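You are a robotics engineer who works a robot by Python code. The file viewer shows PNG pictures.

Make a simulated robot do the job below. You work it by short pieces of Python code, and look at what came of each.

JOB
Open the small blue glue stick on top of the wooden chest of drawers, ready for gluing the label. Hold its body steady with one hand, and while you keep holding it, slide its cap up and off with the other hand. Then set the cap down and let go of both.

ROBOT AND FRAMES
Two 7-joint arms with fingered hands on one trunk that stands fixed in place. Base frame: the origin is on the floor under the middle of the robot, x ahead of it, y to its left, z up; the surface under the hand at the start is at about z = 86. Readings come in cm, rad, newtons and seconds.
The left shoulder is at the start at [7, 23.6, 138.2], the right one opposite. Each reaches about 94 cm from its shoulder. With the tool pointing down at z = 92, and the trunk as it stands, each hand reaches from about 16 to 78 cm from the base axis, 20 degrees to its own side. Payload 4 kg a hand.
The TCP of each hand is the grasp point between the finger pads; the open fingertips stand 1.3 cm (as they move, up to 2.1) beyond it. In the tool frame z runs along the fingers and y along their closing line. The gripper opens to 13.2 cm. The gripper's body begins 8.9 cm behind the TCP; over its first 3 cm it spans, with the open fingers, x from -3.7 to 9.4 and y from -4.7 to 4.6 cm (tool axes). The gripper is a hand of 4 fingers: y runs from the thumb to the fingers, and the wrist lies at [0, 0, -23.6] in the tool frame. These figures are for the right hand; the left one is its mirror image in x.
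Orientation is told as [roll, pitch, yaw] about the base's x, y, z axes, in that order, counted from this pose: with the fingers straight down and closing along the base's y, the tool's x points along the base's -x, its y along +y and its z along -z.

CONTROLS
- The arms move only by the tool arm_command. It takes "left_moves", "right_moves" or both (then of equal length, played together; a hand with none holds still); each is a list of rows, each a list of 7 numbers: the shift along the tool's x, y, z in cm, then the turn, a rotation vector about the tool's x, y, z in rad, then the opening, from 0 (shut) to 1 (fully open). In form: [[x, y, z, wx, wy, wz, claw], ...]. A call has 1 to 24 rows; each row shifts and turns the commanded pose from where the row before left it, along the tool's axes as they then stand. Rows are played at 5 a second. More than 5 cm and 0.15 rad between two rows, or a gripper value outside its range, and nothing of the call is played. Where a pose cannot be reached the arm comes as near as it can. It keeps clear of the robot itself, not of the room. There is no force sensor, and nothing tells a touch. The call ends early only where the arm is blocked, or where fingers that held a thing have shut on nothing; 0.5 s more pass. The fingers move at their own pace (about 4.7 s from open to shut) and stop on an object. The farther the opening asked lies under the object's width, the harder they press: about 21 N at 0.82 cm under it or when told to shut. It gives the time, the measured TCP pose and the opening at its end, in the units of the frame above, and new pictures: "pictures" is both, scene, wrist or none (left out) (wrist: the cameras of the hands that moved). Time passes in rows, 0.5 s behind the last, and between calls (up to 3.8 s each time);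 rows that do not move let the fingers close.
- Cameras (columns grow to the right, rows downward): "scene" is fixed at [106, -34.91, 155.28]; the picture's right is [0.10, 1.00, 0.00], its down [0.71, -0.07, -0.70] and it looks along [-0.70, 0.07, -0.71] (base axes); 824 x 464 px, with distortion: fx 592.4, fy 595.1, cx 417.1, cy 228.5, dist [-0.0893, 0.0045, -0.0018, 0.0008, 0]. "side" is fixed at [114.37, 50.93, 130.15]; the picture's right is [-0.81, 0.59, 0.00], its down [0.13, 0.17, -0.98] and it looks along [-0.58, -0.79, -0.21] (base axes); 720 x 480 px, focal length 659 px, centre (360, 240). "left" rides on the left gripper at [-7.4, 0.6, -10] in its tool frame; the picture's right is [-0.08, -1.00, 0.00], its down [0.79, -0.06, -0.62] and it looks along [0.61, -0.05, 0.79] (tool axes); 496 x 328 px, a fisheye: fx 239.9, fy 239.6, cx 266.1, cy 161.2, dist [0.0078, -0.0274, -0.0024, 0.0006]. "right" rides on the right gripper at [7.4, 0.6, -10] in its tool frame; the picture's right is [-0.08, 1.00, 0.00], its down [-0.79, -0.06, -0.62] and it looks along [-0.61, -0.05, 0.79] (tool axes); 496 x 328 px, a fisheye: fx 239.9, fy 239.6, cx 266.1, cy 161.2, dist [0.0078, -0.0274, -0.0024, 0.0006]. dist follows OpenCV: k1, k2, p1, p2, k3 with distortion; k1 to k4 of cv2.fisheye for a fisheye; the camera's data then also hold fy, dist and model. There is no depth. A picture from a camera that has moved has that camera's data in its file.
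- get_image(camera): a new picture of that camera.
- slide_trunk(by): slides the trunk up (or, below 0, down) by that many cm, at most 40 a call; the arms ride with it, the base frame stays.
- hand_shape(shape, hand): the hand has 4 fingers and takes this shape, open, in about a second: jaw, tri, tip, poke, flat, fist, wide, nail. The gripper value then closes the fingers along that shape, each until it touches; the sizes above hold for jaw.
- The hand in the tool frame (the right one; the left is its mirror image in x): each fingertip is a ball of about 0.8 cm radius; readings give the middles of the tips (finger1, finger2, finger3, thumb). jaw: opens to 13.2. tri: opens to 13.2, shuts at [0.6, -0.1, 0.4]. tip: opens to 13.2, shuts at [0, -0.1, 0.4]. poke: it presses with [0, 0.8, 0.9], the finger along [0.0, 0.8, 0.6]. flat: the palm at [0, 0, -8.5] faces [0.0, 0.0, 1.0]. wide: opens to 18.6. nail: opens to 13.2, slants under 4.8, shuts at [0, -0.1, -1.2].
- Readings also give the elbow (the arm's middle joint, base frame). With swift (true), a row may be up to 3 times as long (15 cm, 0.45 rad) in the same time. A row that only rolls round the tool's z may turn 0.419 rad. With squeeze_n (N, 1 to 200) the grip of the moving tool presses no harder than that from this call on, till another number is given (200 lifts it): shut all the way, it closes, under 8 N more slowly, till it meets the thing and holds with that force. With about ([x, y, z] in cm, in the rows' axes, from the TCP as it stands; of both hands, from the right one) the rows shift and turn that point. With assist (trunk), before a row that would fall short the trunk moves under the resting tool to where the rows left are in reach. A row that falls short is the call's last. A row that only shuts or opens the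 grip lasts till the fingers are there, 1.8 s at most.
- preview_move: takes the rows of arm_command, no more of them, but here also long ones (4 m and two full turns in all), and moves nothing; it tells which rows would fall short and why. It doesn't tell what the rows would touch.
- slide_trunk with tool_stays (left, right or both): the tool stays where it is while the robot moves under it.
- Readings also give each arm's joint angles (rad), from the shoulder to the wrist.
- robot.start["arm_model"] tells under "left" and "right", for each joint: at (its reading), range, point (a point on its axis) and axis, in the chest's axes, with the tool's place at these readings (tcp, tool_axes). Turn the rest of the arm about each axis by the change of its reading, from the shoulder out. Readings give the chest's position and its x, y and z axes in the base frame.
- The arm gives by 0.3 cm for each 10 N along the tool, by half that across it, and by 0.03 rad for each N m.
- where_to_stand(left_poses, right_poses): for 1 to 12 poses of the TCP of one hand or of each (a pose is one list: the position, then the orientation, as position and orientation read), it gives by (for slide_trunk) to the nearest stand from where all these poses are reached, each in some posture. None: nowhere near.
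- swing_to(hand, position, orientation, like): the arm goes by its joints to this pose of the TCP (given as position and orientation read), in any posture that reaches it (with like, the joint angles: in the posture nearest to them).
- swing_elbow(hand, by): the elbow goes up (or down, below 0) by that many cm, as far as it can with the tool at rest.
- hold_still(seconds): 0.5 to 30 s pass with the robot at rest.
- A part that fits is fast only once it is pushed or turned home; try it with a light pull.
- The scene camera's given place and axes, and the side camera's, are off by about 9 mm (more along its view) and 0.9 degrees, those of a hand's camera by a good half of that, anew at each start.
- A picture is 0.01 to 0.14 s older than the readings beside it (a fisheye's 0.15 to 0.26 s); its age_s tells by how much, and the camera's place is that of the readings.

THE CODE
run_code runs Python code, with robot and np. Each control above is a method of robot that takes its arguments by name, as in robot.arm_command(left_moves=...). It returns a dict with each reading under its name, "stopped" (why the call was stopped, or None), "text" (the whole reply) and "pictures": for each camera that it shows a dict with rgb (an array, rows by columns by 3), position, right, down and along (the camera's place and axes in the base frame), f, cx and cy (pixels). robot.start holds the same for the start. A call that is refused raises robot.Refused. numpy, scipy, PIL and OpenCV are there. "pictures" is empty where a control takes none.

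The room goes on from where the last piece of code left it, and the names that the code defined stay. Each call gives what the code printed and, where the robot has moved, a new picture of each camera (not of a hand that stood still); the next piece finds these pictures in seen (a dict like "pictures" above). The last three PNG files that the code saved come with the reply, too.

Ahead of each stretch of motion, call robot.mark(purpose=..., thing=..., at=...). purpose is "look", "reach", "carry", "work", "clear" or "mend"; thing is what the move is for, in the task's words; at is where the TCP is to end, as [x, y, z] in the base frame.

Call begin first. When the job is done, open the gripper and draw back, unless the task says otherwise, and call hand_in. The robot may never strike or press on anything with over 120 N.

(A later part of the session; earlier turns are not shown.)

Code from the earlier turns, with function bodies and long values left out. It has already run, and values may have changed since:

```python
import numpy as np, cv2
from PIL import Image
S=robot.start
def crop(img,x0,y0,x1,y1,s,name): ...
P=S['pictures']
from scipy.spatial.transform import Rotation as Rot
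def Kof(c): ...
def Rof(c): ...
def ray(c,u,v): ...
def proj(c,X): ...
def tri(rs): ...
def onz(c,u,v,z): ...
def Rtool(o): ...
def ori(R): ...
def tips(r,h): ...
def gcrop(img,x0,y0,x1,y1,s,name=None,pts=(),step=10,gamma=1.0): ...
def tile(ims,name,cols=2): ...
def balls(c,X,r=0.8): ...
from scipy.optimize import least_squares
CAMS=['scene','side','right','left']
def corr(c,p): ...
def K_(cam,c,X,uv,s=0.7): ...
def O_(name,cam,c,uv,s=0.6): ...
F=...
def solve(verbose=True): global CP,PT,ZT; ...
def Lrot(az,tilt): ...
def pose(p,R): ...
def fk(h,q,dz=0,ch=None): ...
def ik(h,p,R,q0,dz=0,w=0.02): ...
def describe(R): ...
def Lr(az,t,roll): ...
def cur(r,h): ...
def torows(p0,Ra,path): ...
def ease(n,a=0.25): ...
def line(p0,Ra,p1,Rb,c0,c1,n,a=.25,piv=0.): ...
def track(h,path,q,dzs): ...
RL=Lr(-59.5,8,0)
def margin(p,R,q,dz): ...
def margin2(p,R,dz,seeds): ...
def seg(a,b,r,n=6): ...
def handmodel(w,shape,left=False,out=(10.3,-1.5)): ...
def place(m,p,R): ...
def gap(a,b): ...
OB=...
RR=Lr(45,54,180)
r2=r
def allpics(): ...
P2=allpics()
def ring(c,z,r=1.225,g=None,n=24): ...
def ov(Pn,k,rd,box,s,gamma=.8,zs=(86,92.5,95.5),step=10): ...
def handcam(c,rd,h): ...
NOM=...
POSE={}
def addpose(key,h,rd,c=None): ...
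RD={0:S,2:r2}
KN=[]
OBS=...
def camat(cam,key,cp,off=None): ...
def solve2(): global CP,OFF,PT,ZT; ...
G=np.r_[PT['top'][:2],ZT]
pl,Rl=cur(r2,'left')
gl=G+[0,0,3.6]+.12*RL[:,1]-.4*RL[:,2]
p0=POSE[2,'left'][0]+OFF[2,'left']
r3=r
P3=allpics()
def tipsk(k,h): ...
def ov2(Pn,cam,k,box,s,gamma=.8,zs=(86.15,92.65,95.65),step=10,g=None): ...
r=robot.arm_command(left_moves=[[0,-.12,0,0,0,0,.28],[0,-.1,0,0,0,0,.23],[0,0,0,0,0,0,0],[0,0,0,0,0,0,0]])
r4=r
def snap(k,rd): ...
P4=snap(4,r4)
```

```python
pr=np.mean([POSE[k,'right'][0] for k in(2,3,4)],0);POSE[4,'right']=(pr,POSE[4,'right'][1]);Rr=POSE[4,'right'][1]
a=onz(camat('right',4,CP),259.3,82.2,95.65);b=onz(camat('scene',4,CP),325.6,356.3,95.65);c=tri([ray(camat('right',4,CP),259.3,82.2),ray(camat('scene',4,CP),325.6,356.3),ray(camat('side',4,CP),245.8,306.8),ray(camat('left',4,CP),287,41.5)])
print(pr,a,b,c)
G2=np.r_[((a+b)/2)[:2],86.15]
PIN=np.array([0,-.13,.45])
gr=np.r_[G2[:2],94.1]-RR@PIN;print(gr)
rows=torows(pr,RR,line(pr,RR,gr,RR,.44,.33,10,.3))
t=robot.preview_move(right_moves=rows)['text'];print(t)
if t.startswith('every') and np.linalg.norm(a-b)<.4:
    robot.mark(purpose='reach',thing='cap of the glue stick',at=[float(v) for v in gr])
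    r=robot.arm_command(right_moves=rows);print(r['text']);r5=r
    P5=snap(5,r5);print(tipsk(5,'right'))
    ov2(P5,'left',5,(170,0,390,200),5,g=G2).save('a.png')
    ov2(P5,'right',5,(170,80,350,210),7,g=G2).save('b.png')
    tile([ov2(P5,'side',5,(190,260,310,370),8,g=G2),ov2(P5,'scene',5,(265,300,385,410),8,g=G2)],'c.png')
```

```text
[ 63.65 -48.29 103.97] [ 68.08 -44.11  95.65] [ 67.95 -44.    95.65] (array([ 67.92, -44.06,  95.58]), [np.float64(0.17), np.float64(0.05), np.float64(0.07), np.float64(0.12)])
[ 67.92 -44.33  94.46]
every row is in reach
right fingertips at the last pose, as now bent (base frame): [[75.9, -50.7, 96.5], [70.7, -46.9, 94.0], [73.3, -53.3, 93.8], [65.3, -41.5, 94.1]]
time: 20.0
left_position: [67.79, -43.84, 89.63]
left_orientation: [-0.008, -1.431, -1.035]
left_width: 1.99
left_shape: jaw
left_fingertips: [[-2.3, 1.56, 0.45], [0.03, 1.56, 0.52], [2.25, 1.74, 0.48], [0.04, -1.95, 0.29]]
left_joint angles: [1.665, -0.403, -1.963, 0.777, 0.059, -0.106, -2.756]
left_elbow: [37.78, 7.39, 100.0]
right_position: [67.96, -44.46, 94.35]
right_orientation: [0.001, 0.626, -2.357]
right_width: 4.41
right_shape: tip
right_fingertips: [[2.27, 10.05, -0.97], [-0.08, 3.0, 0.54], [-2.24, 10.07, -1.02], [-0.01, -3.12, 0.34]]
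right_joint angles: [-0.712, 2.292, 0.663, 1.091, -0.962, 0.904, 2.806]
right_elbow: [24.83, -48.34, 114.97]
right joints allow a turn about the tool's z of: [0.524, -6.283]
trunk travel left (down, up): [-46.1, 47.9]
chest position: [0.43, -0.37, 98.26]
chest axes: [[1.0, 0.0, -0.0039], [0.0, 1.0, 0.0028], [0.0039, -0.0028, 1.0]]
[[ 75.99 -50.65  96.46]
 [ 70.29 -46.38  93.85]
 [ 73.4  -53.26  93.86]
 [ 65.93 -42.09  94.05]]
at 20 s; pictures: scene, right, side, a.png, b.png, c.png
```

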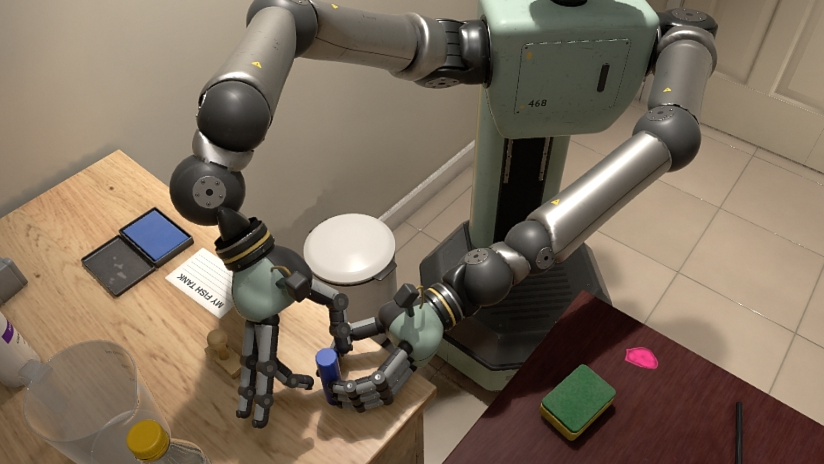

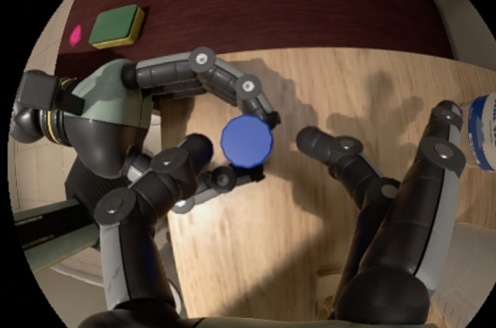

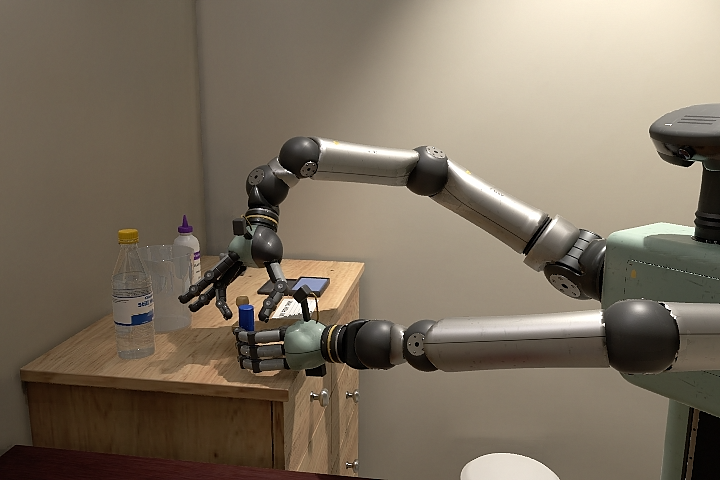

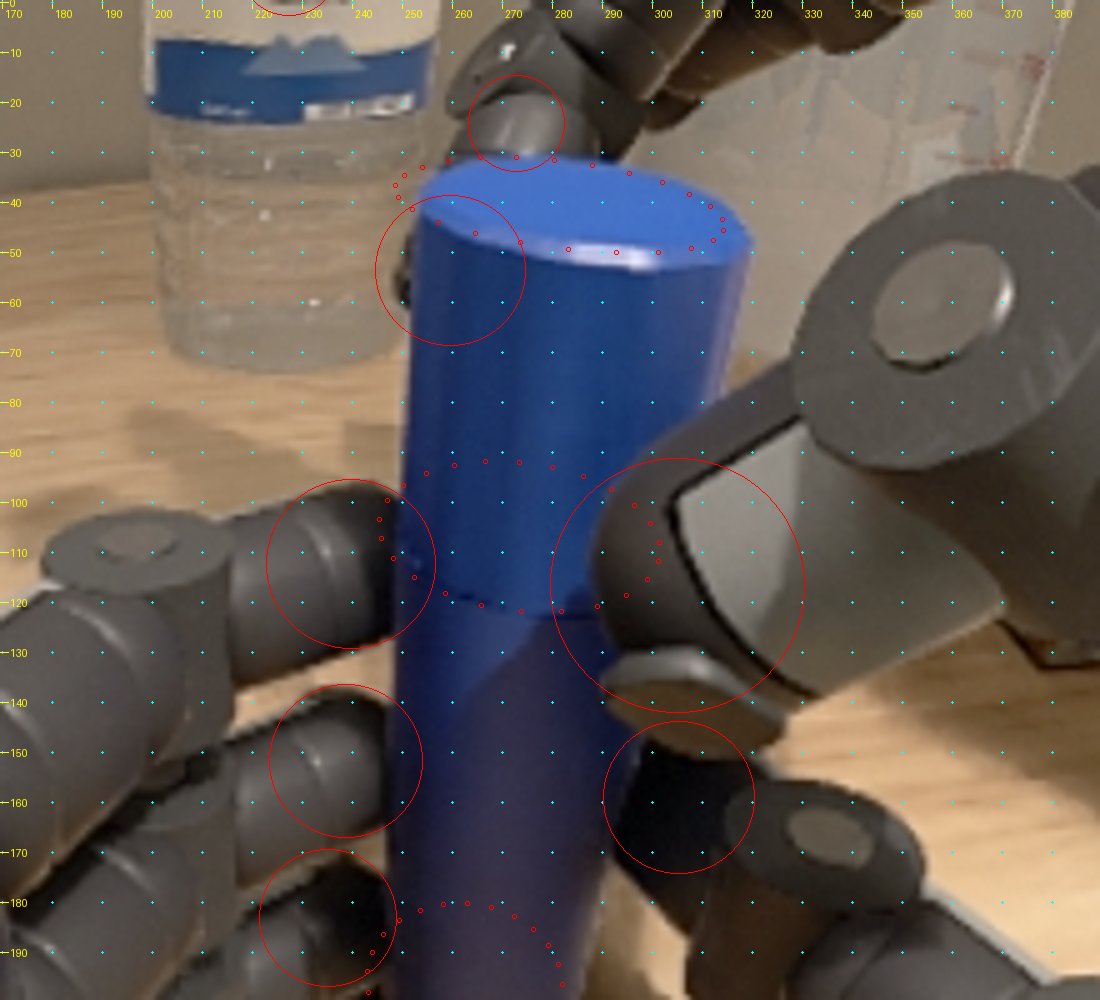

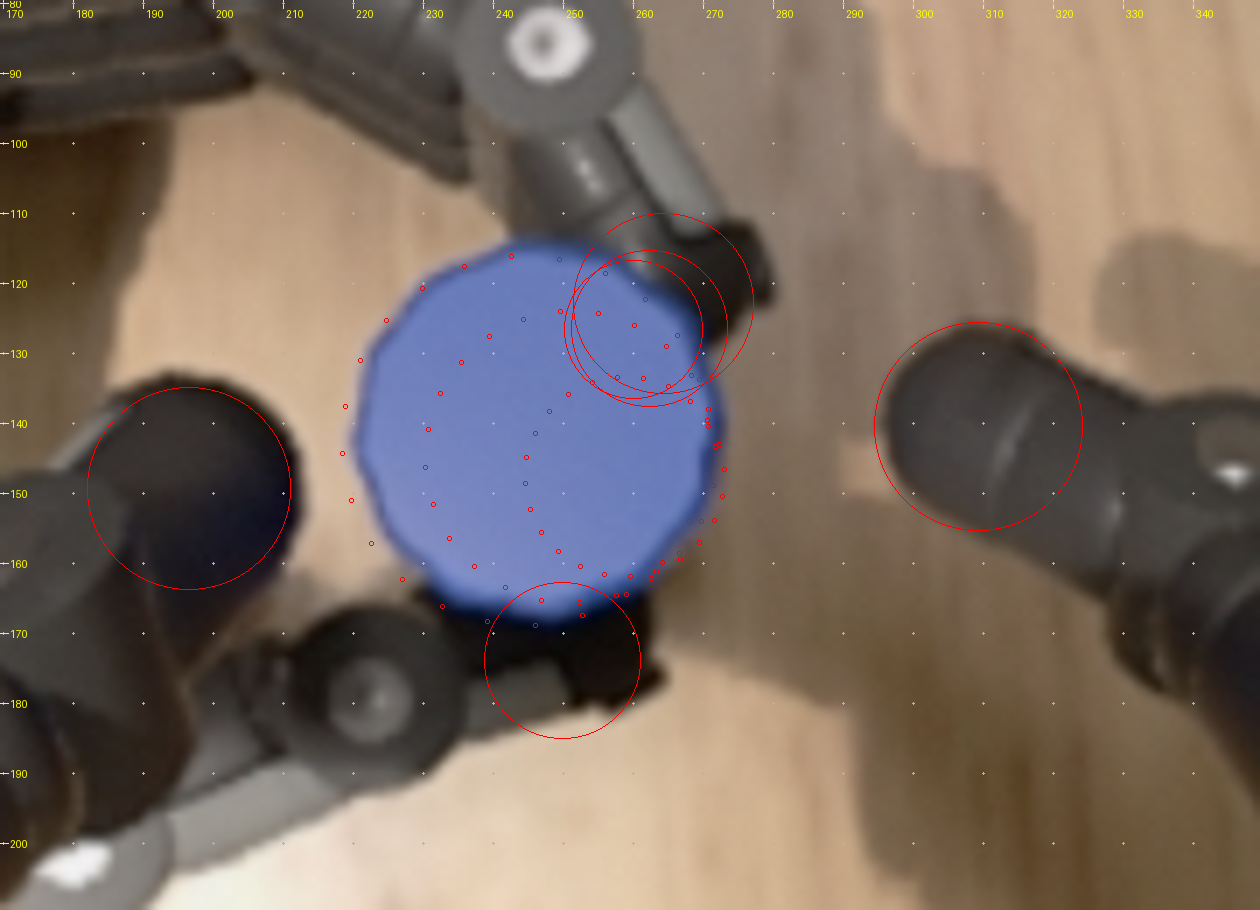

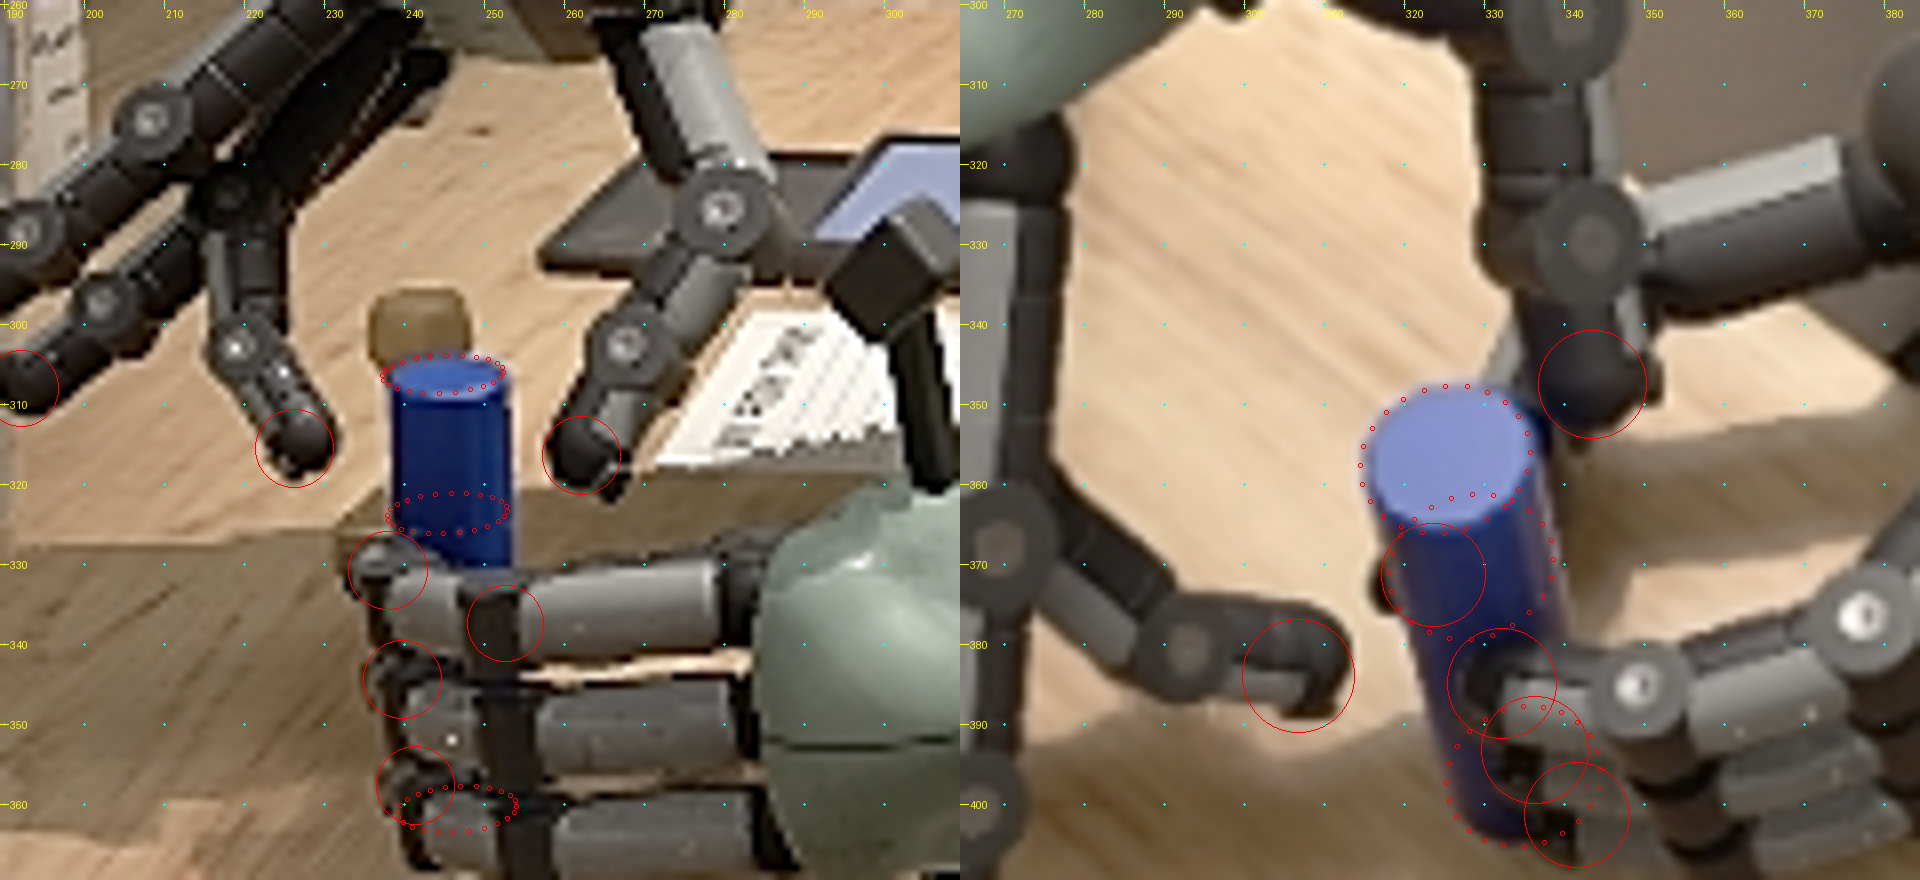

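```python
cmdR=gr+RR@np.array([.16,-.22,.12])
robot.mark(purpose='reach',thing='cap of the glue stick',at=[float(v) for v in cmdR])
r=robot.arm_command(right_moves=[[.08,-.11,.06,0,0,0,.28],[.08,-.11,.06,0,0,0,.23],[0,0,0,0,0,0,0],[0,0,0,0,0,0,0]]);r6=r
print(r['right_position'],r['right_width'],r['right_fingertips'],r['left_width'],r['stopped'])
P6=snap(6,r6)
tile([ov2(P6,'right',6,(170,80,350,210),5,g=G2),ov2(P6,'side',6,(190,270,310,350),8,g=G2)],'a.png')
rows=torows(cmdR,RR,[(cmdR+[0,0,h],RR,0) for h in(.15,.4,.7,1.05,1.45,1.9,2.4,3.0,3.6,4.2,4.7,5.0)])
t=robot.preview_move(right_moves=rows)['text'];print(t)
if 1.8<r['right_width']<2.7 and t.startswith('every'):
    robot.mark(purpose='work',thing='cap of the glue stick',at=[float(v) for v in cmdR+[0,0,5]])
    r=robot.arm_command(right_moves=rows);print(r['text']);r7=r;cmdR=cmdR+[0,0,5]
    P7=snap(7,r7)
    Image.fromarray(P7['left']['rgb']).resize((992,656),Image.BICUBIC).save('b.png')
    tile([ov2(P7,'side',7,(190,250,310,380),8,g=G2),ov2(P7,'scene',7,(265,290,385,420),8,g=G2)],'c.png')
```

```text
[67.81, -44.24, 94.36] 2.15 [[2.26, 8.54, 0.13], [-0.01, 1.67, 0.51], [-2.3, 8.64, 0.06], [0.01, -2.0, 0.36]] 1.99 None
every row is in reach
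right fingertips at the last pose, as now bent (base frame): [[75.2, -48.8, 100.6], [69.3, -45.1, 99.0], [72.7, -51.6, 98.0], [66.6, -42.6, 99.1]]
time: 25.3
left_position: [67.8, -43.84, 89.62]
left_orientation: [-0.009, -1.429, -1.031]
left_width: 1.99
left_shape: jaw
left_fingertips: [[-2.3, 1.56, 0.45], [0.03, 1.56, 0.52], [2.25, 1.74, 0.48], [0.04, -1.95, 0.29]]
left_joint angles: [1.667, -0.403, -1.963, 0.777, 0.058, -0.106, -2.756]
left_elbow: [38.03, 7.27, 100.02]
right_position: [67.86, -44.12, 99.42]
right_orientation: [0.001, 0.626, -2.357]
right_width: 2.06
right_shape: tip
right_fingertips: [[2.32, 8.72, -0.03], [0.01, 1.61, 0.55], [-2.3, 7.67, 0.38], [0.01, -2.0, 0.36]]
right_joint angles: [-0.689, 2.388, 0.653, 0.955, -1.066, 1.011, 2.74]
right_elbow: [25.84, -45.81, 117.08]
right joints allow a turn about the tool's z of: [0.524, -6.283]
trunk travel left (down, up): [-46.1, 47.9]
chest position: [0.43, -0.36, 98.2]
chest axes: [[1.0, 0.0, -0.004], [0.0, 1.0, 0.0026], [0.004, -0.0026, 1.0]]
at 25 s; pictures: scene, right, side, a.png, b.png, c.png
```

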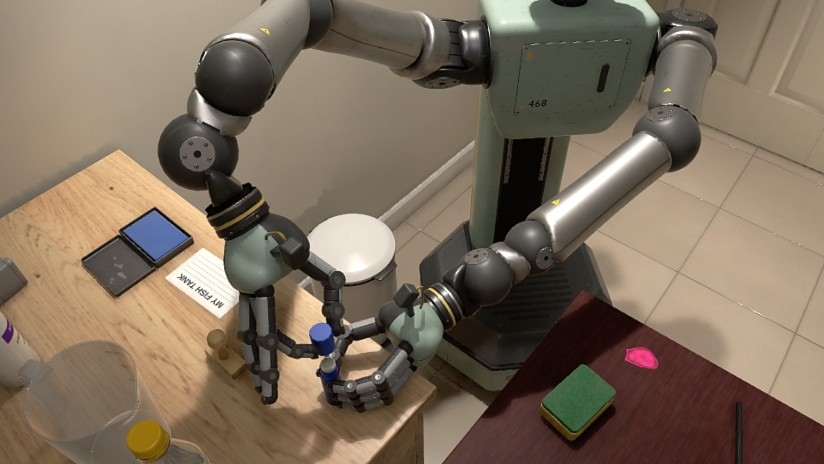

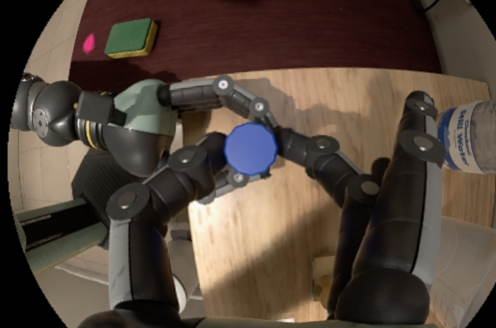

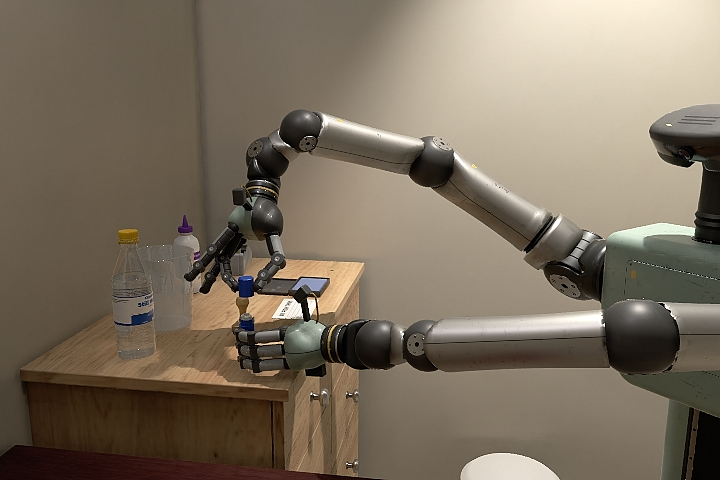

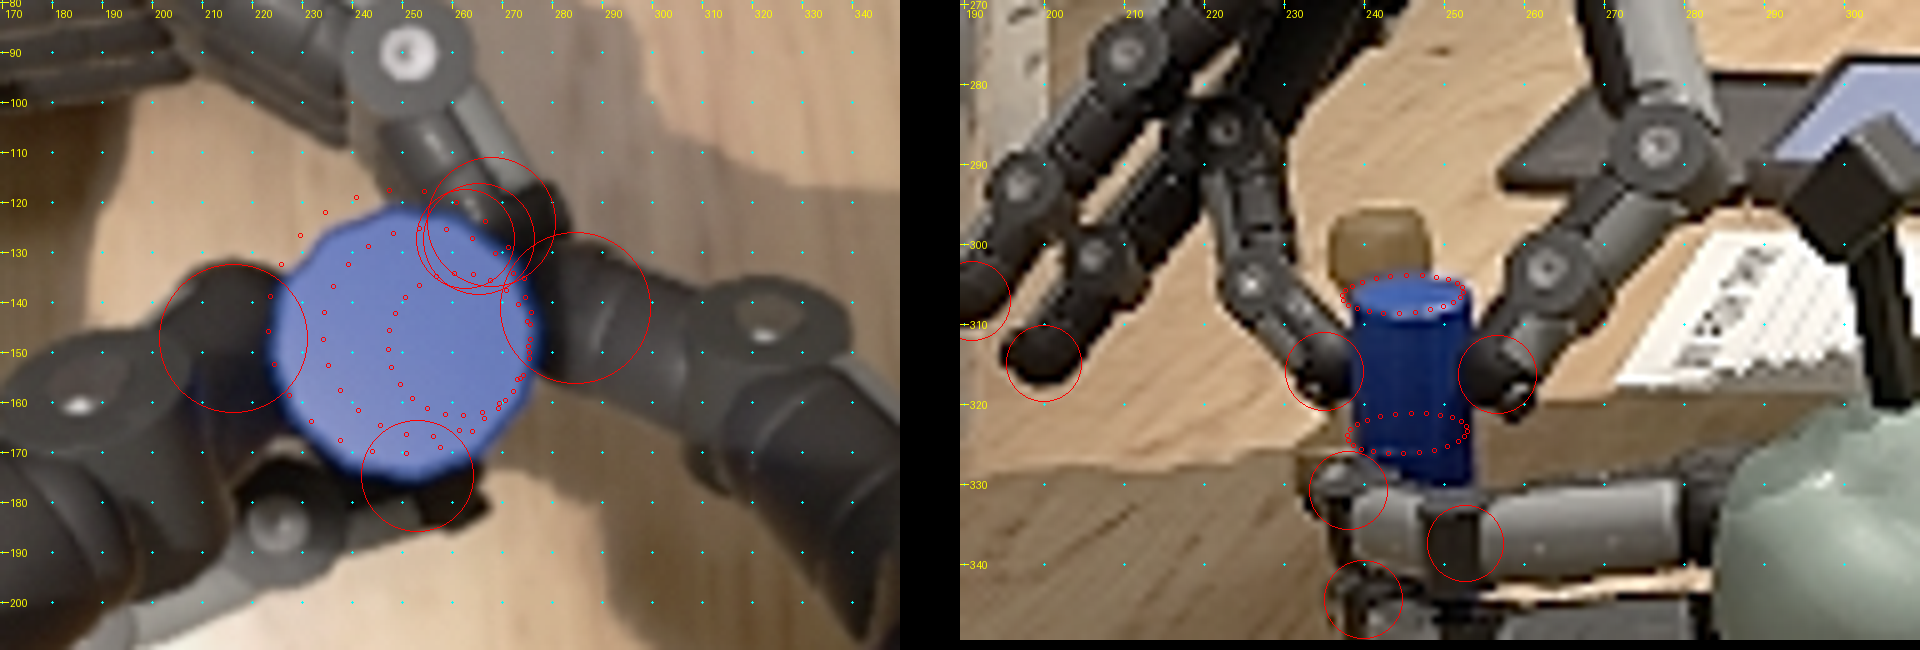

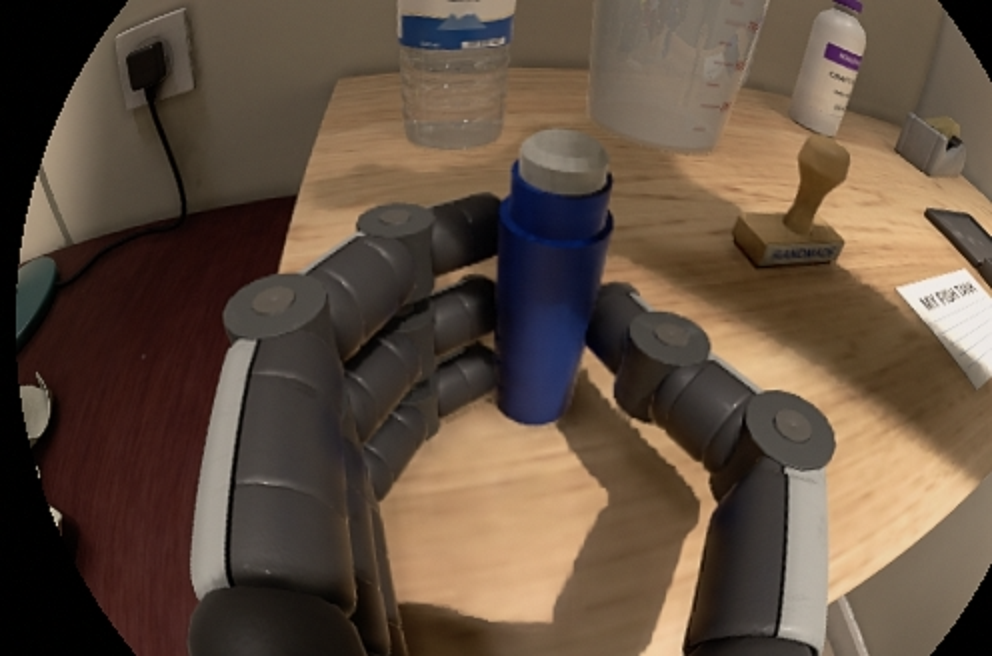

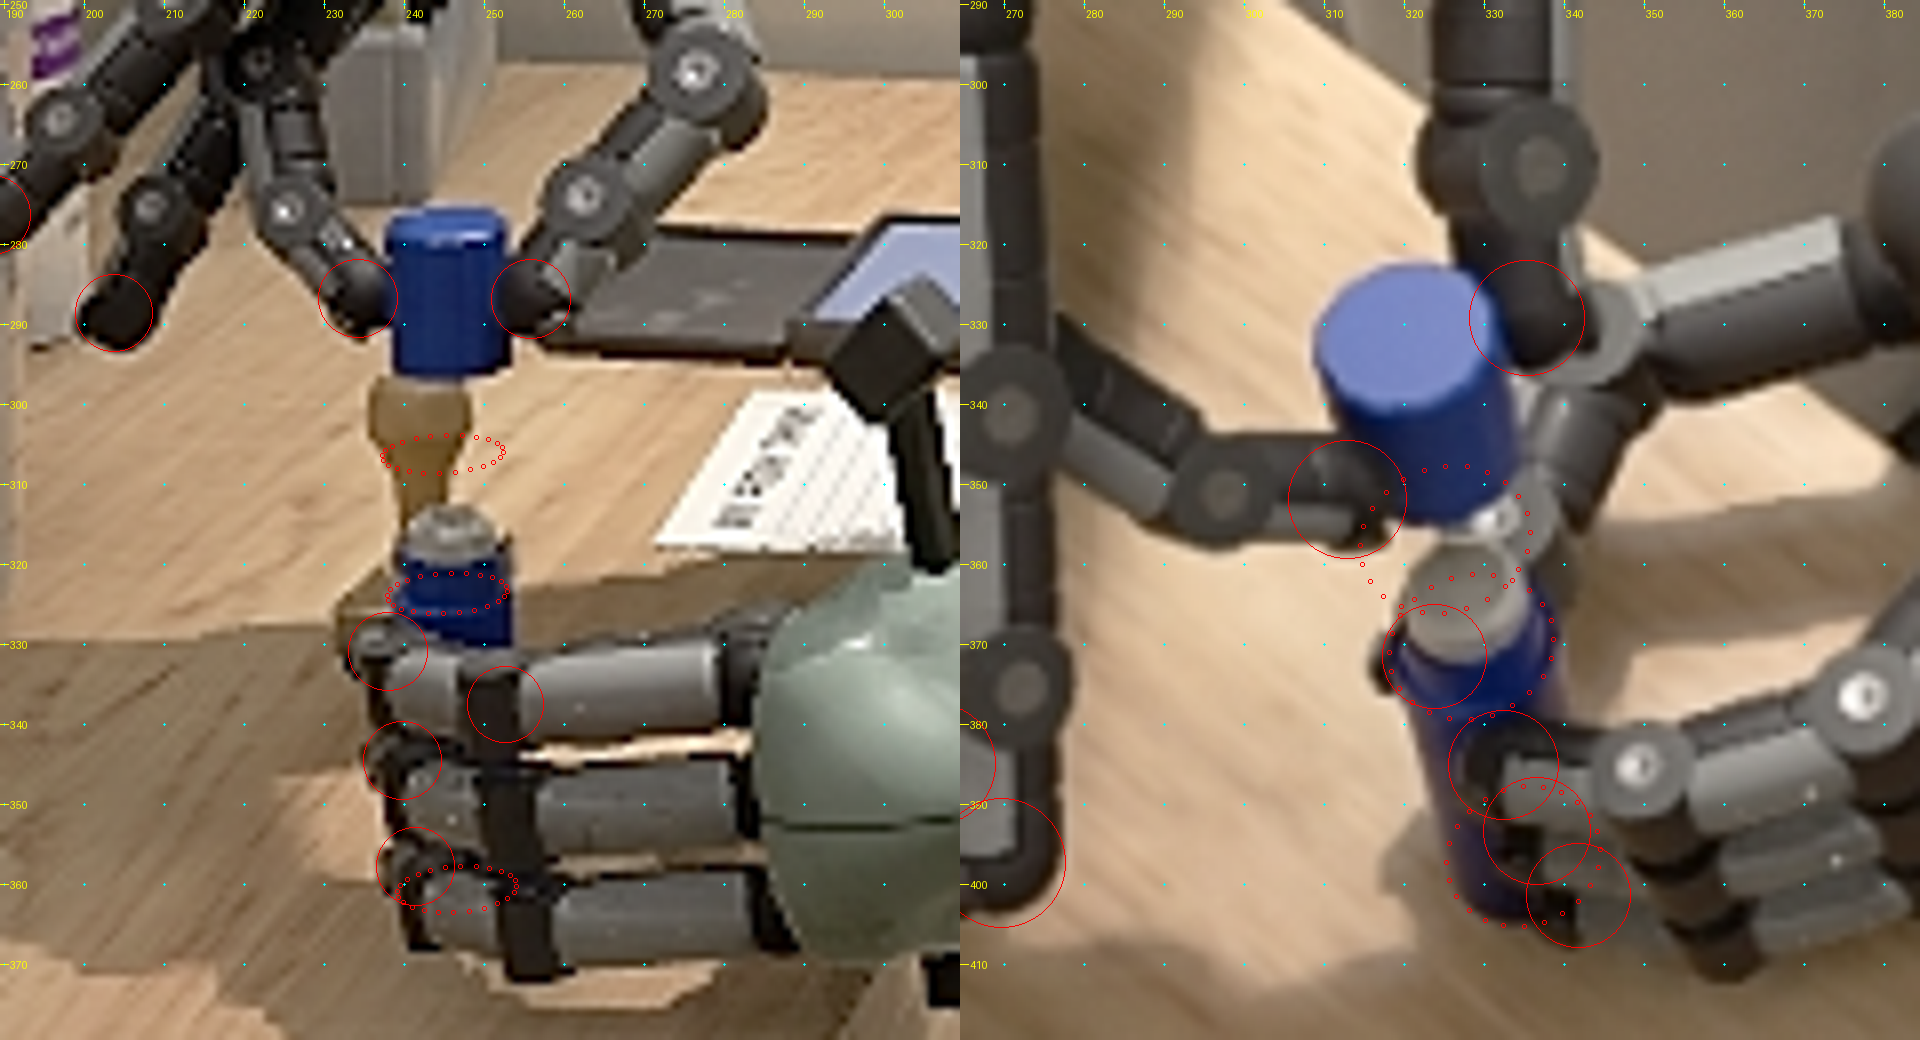

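```python
print('stamp head',tri([ray(camat('left',2,CP,OFF),362.5,58),ray(camat('right',2,CP,OFF),323.5,227.5),ray(camat('side',2,CP),241.7,301.5),ray(camat('scene',2,CP),216.5,338.5)]))
print('base',[onz(camat('left',2,CP,OFF),u,v,ZT) for u,v in((341,95),(372,96),(333,88))],[onz(camat('right',2,CP,OFF),u,v,87.4) for u,v in((306.5,195),(327,193))])
print('jug near',[onz(camat('left',2,CP,OFF),u,v,ZT) for u,v in((288,51),(305,58.5),(325,61),(336,58))])
print(tipsk(7,'right'))
ct=tri([ray(camat('side',7,CP),245.2,277.6),ray(camat('scene',7,CP),320.2,331.7),ray(camat('right',7,CP),250.5,150)]);print('cap top',ct)
OB['stick']=seg(G2,G2+[0,0,7],1.3,10)
def Rset(az,lean,pitch=54):
    f=np.array([np.cos(np.radians(az)),np.sin(np.radians(az)),0]);return Rot.from_rotvec(-f*np.radians(lean)).as_matrix()@Lr(az,pitch,180)
hm=np.vstack([handmodel(4.8,'tip',out=(10.05,-1)),handmodel(2.1,'tip',out=(7.7,.4))])
print(Rset(45,7)[:,1])
for az in(45,55,65,75,85):
    R=Rset(az,7,56);res=[]
    for x in np.arange(56,76,.5):
        for y in np.arange(-56,-40,.5):
            d=np.array([x,y])-PT['p_c1'][:2]
            if d@[.705,-.709]<5.5: continue
            H=place(hm,np.array([x,y,87.7])-.8*R[:,2],R);g={k:round(float(gap(H,v)),1) for k,v in OB.items()};res.append((min(g.values()),float(x),float(y),g))
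    res.sort(key=lambda a:-a[0]);print(az,*res[:3],sep='\n ')
```

```text
stamp head (array([ 61.65, -58.47,  91.57]), [np.float64(0.07), np.float64(0.03), np.float64(0.1), np.float64(0.11)])
base [array([ 62.82, -56.06,  86.16]), array([ 58.84, -59.85,  86.16]), array([ 64.4 , -57.25,  86.16])] [array([ 62.9 , -55.47,  87.4 ]), array([ 64.75, -57.26,  87.4 ])]
jug near [array([ 76.25, -66.38,  86.16]), array([ 72.2 , -65.11,  86.16]), array([ 69.05, -67.15,  86.16]), array([ 68.03, -70.97,  86.16])]
[[ 75.45 -48.89 100.81]
 [ 69.35 -44.94  98.98]
 [ 72.23 -50.63  97.77]
 [ 66.72 -42.46  99.13]]
cap top (array([ 67.85, -44.02, 100.5 ]), [np.float64(0.04), np.float64(0.06), np.float64(0.09)])
[ 0.7  -0.7   0.12]
45
 (2.5, 61.0, -45.5, {'stamp': 2.5, 'jug': 9.7, 'bottle': 10.3, 'stick': 3.2, 'left': 2.6})
 (2.5, 61.5, -46.0, {'stamp': 2.5, 'jug': 9.0, 'bottle': 9.7, 'stick': 3.7, 'left': 2.6})
 (2.4, 62.0, -46.5, {'stamp': 2.4, 'jug': 8.4, 'bottle': 9.0, 'stick': 3.9, 'left': 2.6})
55
 (2.7, 61.0, -46.5, {'stamp': 2.7, 'jug': 9.3, 'bottle': 9.7, 'stick': 3.0, 'left': 2.7})
 (2.6, 62.0, -47.0, {'stamp': 2.6, 'jug': 8.5, 'bottle': 8.5, 'stick': 3.6, 'left': 2.6})
 (2.5, 60.5, -46.5, {'stamp': 2.6, 'jug': 9.4, 'bottle': 10.1, 'stick': 3.0, 'left': 2.5})
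65
 (2.5, 61.5, -47.5, {'stamp': 2.5, 'jug': 9.2, 'bottle': 8.5, 'stick': 2.8, 'left': 2.7})
 (2.5, 62.0, -47.5, {'stamp': 2.6, 'jug': 9.1, 'bottle': 8.1, 'stick': 2.9, 'left': 2.5})
 (2.5, 63.0, -48.0, {'stamp': 2.5, 'jug': 8.5, 'bottle': 7.0, 'stick': 3.6, 'left': 2.6})
75
 (2.3, 62.5, -48.5, {'stamp': 2.3, 'jug': 7.9, 'bottle': 6.7, 'stick': 2.9, 'left': 2.8})
 (2.3, 62.5, -48.0, {'stamp': 2.3, 'jug': 8.3, 'bottle': 6.9, 'stick': 2.4, 'left': 2.3})
 (2.2, 62.0, -48.5, {'stamp': 2.2, 'jug': 8.2, 'bottle': 7.2, 'stick': 2.7, 'left': 2.9})
85
 (2.4, 67.5, -49.0, {'stamp': 2.4, 'jug': 3.4, 'bottle': 2.6, 'stick': 3.1, 'left': 2.6})
 (2.3, 66.5, -48.5, {'stamp': 2.3, 'jug': 4.3, 'bottle': 3.6, 'stick': 2.5, 'left': 2.4})
 (2.3, 67.0, -49.0, {'stamp': 2.3, 'jug': 3.7, 'bottle': 2.9, 'stick': 3.0, 'left': 2.7})
at 25 s; pictures: none, as the robot has not moved
```

```python
RS=Rset(48,7,55)
cb0=np.array([67.9,-44.03,86.15+11.42]);CB=RR.T@(cb0-POSE[7,'right'][0]);print(CB,cmdR,POSE[7,'right'][0])
cb0=cmdR+RR@CB
cb1=np.array([61.7,-46.4,cb0[2]-11.25])
w=Rot.from_matrix(RR.T@RS).as_rotvec()
B=[cb0,cb0+[-5.5,-2.1,0],cb1+[0,0,10],cb1]
u=np.linspace(0,1,400)[:,None];cv=(1-u)**3*B[0]+3*u*(1-u)**2*B[1]+3*u*u*(1-u)*B[2]+u**3*B[3]
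L=np.r_[0,np.cumsum(np.linalg.norm(np.diff(cv,axis=0),axis=1))];L/=L[-1]
v=np.array([.4,.9,1.3,1.5,1.5,1.5,1.5,1.4,1.2,1,.8,.6,.4,.25,.12]);ss=np.cumsum(v)/v.sum()
path=[]
hm2=handmodel(2.1,'tip',out=(7.7,.4))
for s in ss:
    c=np.array([np.interp(s,L,cv[:,i]) for i in range(3)]);R=RR@Rot.from_rotvec(w*min(1,s/.85)).as_matrix();p=c-R@CB;path.append((p,R,0))
    H=np.vstack([place(hm2,p,R),seg(c+[0,0,1],c+[0,0,2],1.6,2)]);print(c,{k:round(float(gap(H,o)),1) for k,o in OB.items()},'f3 bottom',round((p+R@[-2.3,7.67,.38])[2]-.8,2))
rows=torows(cmdR,RR,path);t=robot.preview_move(right_moves=rows)['text'];print(t)
if t.startswith('every') and min(gap(place(hm2,p,R),o) for p,R,_ in path for o in OB.values())>1.3:
    robot.mark(purpose='carry',thing='cap of the glue stick',at=[float(x) for x in path[-1][0]])
    r=robot.arm_command(right_moves=rows);print(r['text']);r8=r;cmdR=path[-1][0]
    P8=snap(8,r8);print(tipsk(8,'right'))
    ov2(P8,'left',8,(230,20,496,260),4,g=cb1,zs=(86.15,89.15)).save('a.png')
    tile([ov2(P8,'side',8,(210,280,330,380),8,g=cb1,zs=(86.15,89.15)),ov2(P8,'scene',8,(245,315,365,425),8,g=cb1,zs=(86.15,89.15))],'c.png')
```

```text
[-1.13 -0.06  1.46] [ 67.9  -44.04  99.46] [ 67.98 -44.03  99.42]
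[ 67.42 -44.19  97.61] {'stamp': 12.4, 'jug': 12.5, 'bottle': 7.9, 'stick': 2.6, 'left': 4.7} f3 bottom 97.03
[ 66.51 -44.54  97.58] {'stamp': 11.7, 'jug': 12.3, 'bottle': 8.3, 'stick': 2.8, 'left': 5.1} f3 bottom 97.07
[ 65.19 -45.04  97.43] {'stamp': 10.7, 'jug': 11.9, 'bottle': 8.8, 'stick': 3.2, 'left': 5.6} f3 bottom 97.02
[ 63.76 -45.59  96.9 ] {'stamp': 9.3, 'jug': 11.5, 'bottle': 9.6, 'stick': 3.7, 'left': 5.7} f3 bottom 96.61
[ 62.71 -46.    95.76] {'stamp': 7.9, 'jug': 11.4, 'bottle': 10.3, 'stick': 3.8, 'left': 4.9} f3 bottom 95.59
[ 62.17 -46.21  94.24] {'stamp': 6.7, 'jug': 11.3, 'bottle': 10.6, 'stick': 3.5, 'left': 3.8} f3 bottom 94.19
[ 61.91 -46.31  92.63] {'stamp': 5.8, 'jug': 11.3, 'bottle': 10.9, 'stick': 3.3, 'left': 2.7} f3 bottom 92.7
[ 61.79 -46.36  91.11] {'stamp': 5.1, 'jug': 11.3, 'bottle': 11.0, 'stick': 3.4, 'left': 1.9} f3 bottom 91.29
[ 61.74 -46.38  89.81] {'stamp': 4.6, 'jug': 11.4, 'bottle': 11.1, 'stick': 3.4, 'left': 1.5} f3 bottom 90.09
[ 61.72 -46.39  88.72] {'stamp': 4.2, 'jug': 11.4, 'bottle': 11.1, 'stick': 3.3, 'left': 1.5} f3 bottom 89.08
[ 61.71 -46.4   87.86] {'stamp': 3.8, 'jug': 11.4, 'bottle': 11.1, 'stick': 3.3, 'left': 1.5} f3 bottom 88.21
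[ 61.7 -46.4  87.2] {'stamp': 3.4, 'jug': 11.4, 'bottle': 11.1, 'stick': 3.3, 'left': 1.6} f3 bottom 87.56
[ 61.7  -46.4   86.77] {'stamp': 3.2, 'jug': 11.4, 'bottle': 11.1, 'stick': 3.3, 'left': 1.7} f3 bottom 87.12
[ 61.7 -46.4  86.5] {'stamp': 3.1, 'jug': 11.4, 'bottle': 11.1, 'stick': 3.3, 'left': 1.8} f3 bottom 86.85
[ 61.7  -46.4   86.37] {'stamp': 3.0, 'jug': 11.4, 'bottle': 11.1, 'stick': 3.3, 'left': 1.8} f3 bottom 86.72
every row is in reach
right fingertips at the last pose, as now bent (base frame): [[69.2, -50.6, 90.5], [63.0, -47.2, 87.9], [66.3, -52.8, 87.4], [60.3, -44.9, 87.6]]
time: 28.7
left_position: [67.8, -43.84, 89.63]
left_orientation: [-0.007, -1.429, -1.034]
left_width: 1.99
left_shape: jaw
left_fingertips: [[-2.3, 1.56, 0.45], [0.03, 1.56, 0.52], [2.25, 1.74, 0.48], [0.04, -1.95, 0.29]]
left_joint angles: [1.665, -0.403, -1.963, 0.777, 0.058, -0.105, -2.756]
left_elbow: [38.03, 7.27, 100.02]
right_position: [61.51, -46.33, 88.25]
right_orientation: [0.141, 0.606, -2.225]
right_width: 2.06
right_shape: tip
right_fingertips: [[2.32, 8.72, -0.03], [0.01, 1.61, 0.55], [-2.3, 7.67, 0.38], [0.01, -2.0, 0.36]]
right_joint angles: [-0.546, 1.99, 0.637, 1.48, -1.005, 0.59, 2.704]
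right_elbow: [17.41, -54.51, 110.46]
right joints allow a turn about the tool's z of: [0.349, -6.283]
trunk travel left (down, up): [-46.1, 47.9]
chest position: [0.39, -0.39, 98.2]
chest axes: [[1.0, 0.0, -0.0036], [0.0, 1.0, 0.0029], [0.0036, -0.0029, 1.0]]
[[ 69.07 -50.57  90.56]
 [ 62.94 -47.13  87.95]
 [ 66.17 -52.73  87.47]
 [ 60.19 -44.79  87.69]]
at 29 s; pictures: scene, right, side, a.png, c.png
```

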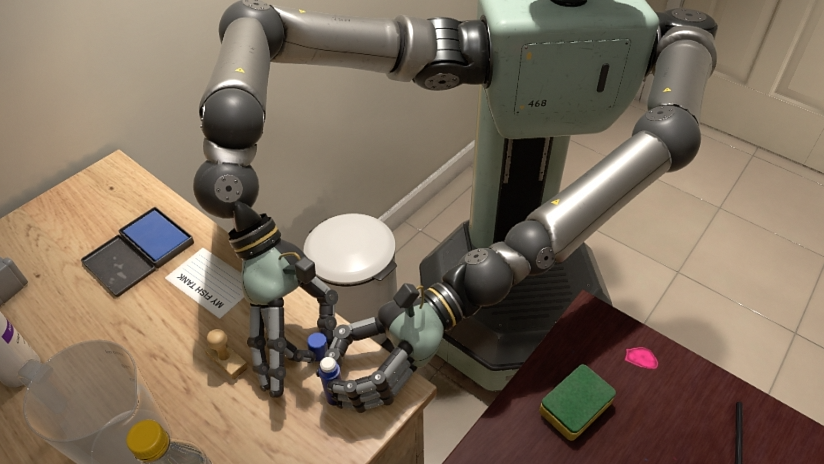

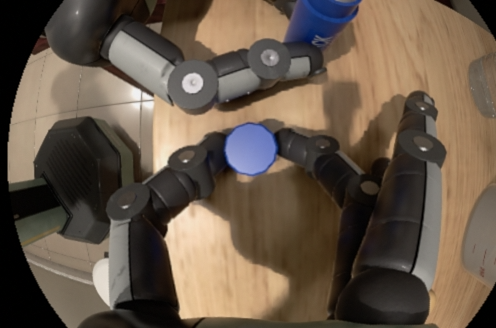

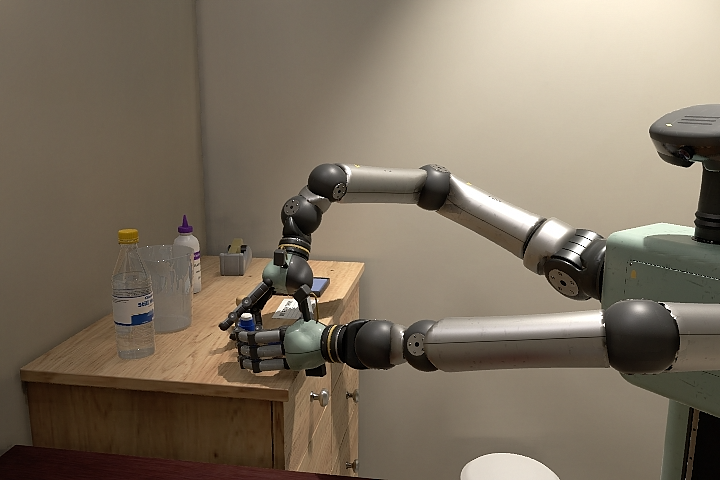

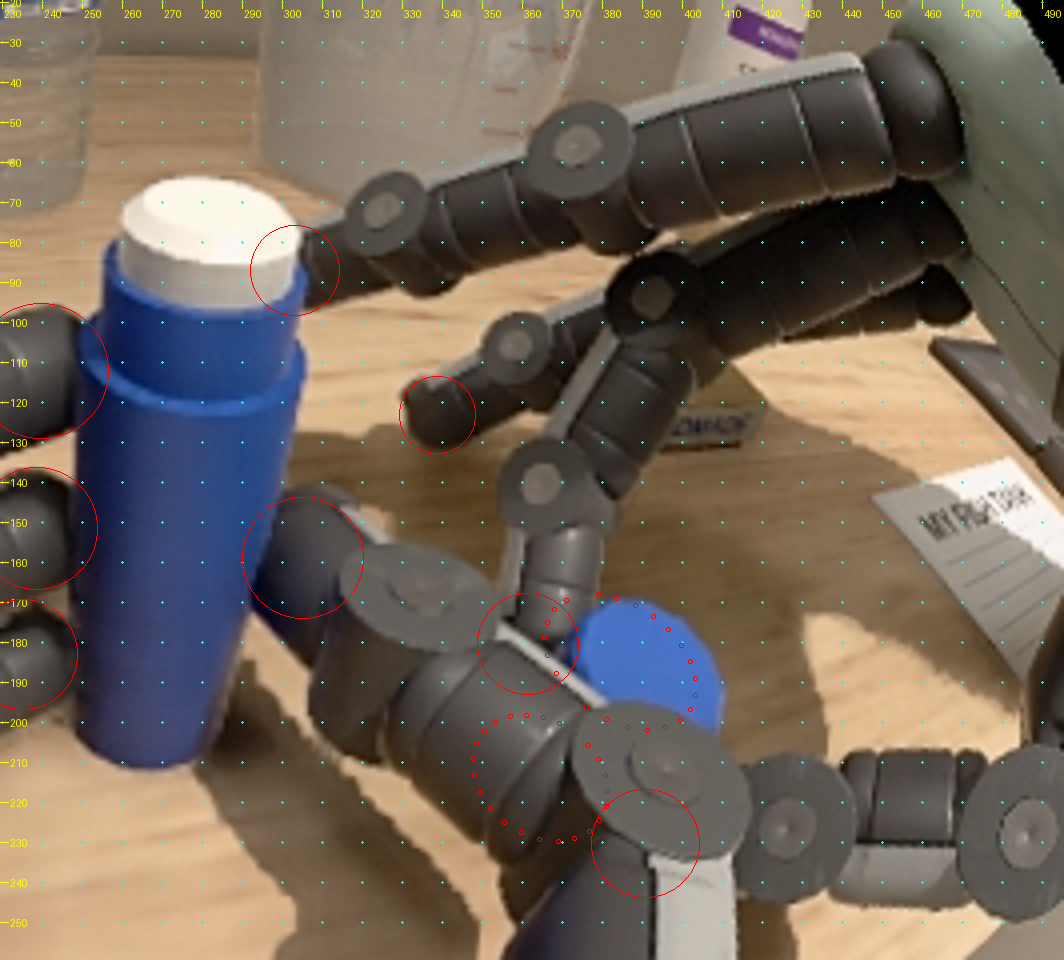

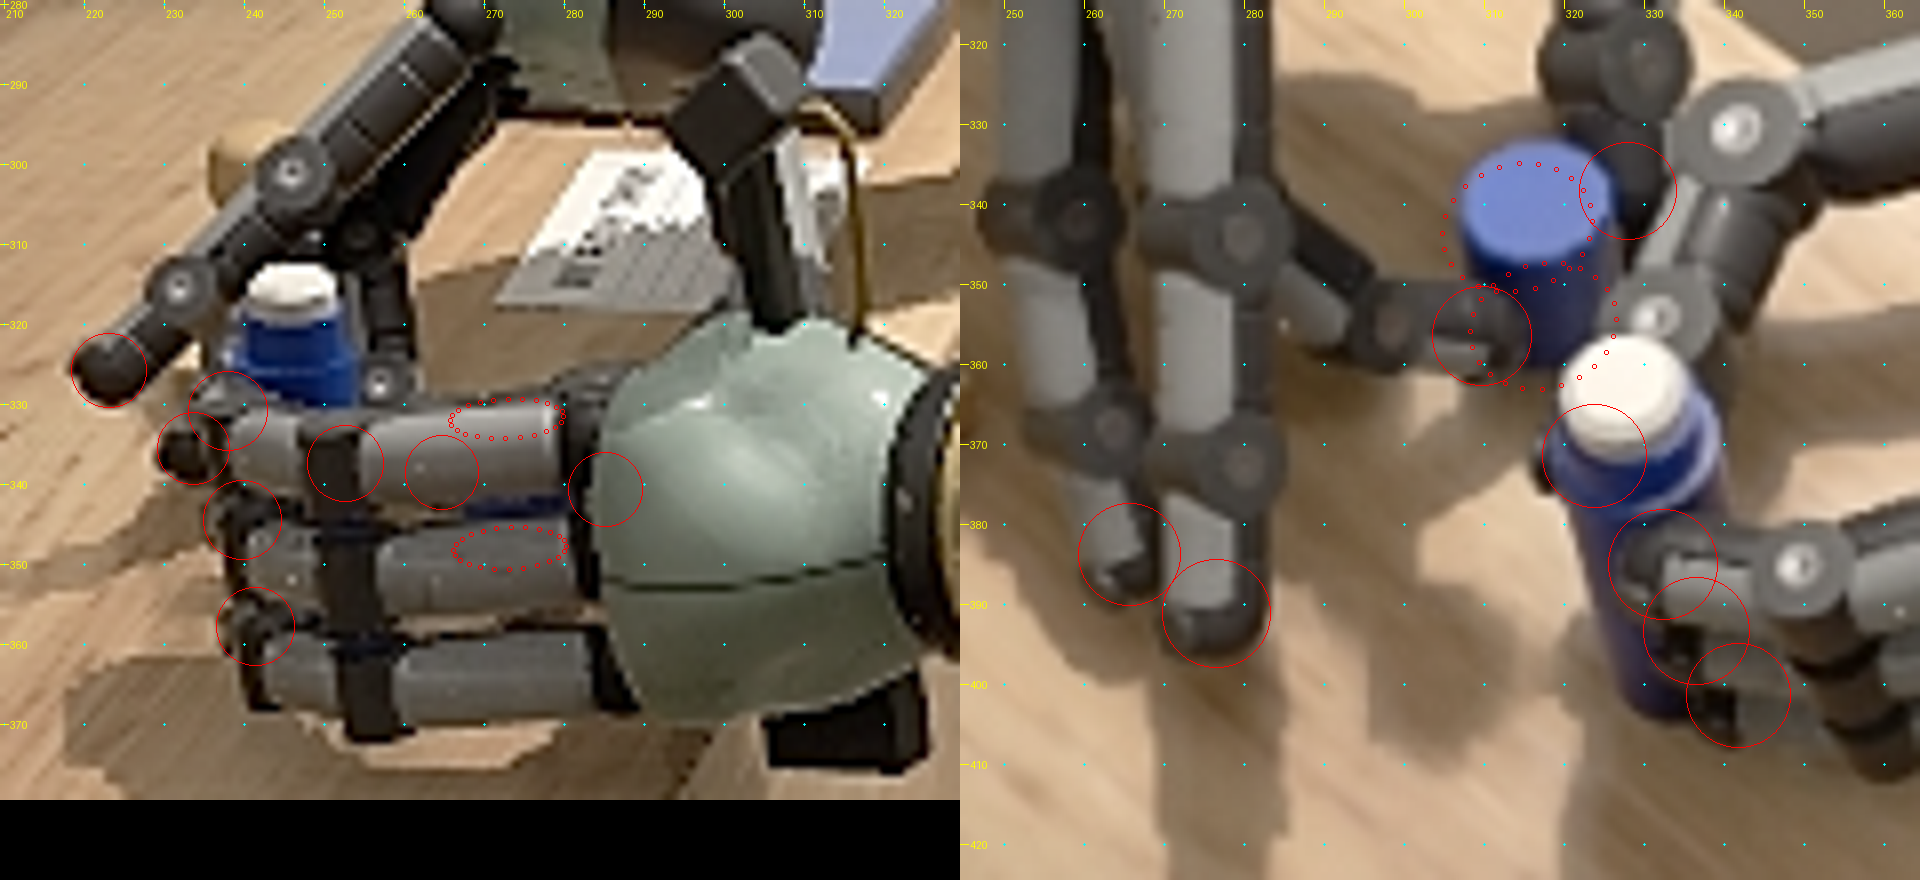

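```python
p1=cmdR+[0,0,-.1]
endR=p1+np.array([-3.5,-4,14.])
path=[(p1,RS,0),(p1,RS,.2),(p1,RS,.31)]
for s in ease(9,.35):
    path.append((p1+np.array([-3.5*s**1.6,-4*s**1.6,14*s]),RS,.31+.14*max(0,(s-.3)/.7)))
rows=torows(cmdR,RS,path);t=robot.preview_move(right_moves=rows)['text'];print(t)
print([round(float(min(gap(place(hm,p,R),o) for o in OB.values())),1) for p,R,_ in path])
if t.startswith('every'):
    robot.mark(purpose='clear',thing='cap of the glue stick',at=[float(x) for x in endR])
    r=robot.arm_command(right_moves=rows);print(r['text']);r9=r;cmdR=endR
    P9=snap(9,r9)
    ov2(P9,'left',9,(230,20,496,260),4,g=cb1,zs=(86.15,89.15)).save('a.png')
    tile([gcrop(P4['left']['rgb'],220,100,320,230,7),gcrop(P9['left']['rgb'],220,100,320,230,7)],'b.png')
```

```text
every row is in reach
right fingertips at the last pose, as now bent (base frame): [[65.7, -54.6, 104.4], [59.5, -51.2, 101.8], [62.8, -56.8, 101.3], [56.8, -48.9, 101.5]]
[2.2, 2.2, 2.2, 2.0, 1.9, 2.0, 3.4, 5.1, 6.1, 7.1, 7.0, 7.1]
time: 32.4
left_position: [67.8, -43.84, 89.62]
left_orientation: [-0.009, -1.43, -1.033]
left_width: 1.99
left_shape: jaw
left_fingertips: [[-2.3, 1.56, 0.45], [0.03, 1.56, 0.52], [2.25, 1.74, 0.48], [0.04, -1.95, 0.29]]
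left_joint angles: [1.665, -0.403, -1.963, 0.775, 0.058, -0.105, -2.756]
left_elbow: [38.03, 7.27, 100.02]
right_position: [58.26, -50.36, 101.96]
right_orientation: [0.141, 0.606, -2.225]
right_width: 5.87
right_shape: tip
right_fingertips: [[2.32, 9.99, -1.05], [-0.02, 3.77, 0.56], [-2.34, 10.22, -1.23], [-0.03, -3.83, 0.25]]
right_joint angles: [-0.325, 2.201, 0.485, 1.196, -1.236, 0.904, 2.508]
right_elbow: [16.48, -50.53, 118.04]
right joints allow a turn about the tool's z of: [0.524, -6.283]
trunk travel left (down, up): [-46.1, 47.9]
chest position: [0.39, -0.38, 98.2]
chest axes: [[1.0, 0.0, -0.0036], [0.0, 1.0, 0.0029], [0.0036, -0.0029, 1.0]]
at 32 s; pictures: scene, right, side, a.png, b.png
```

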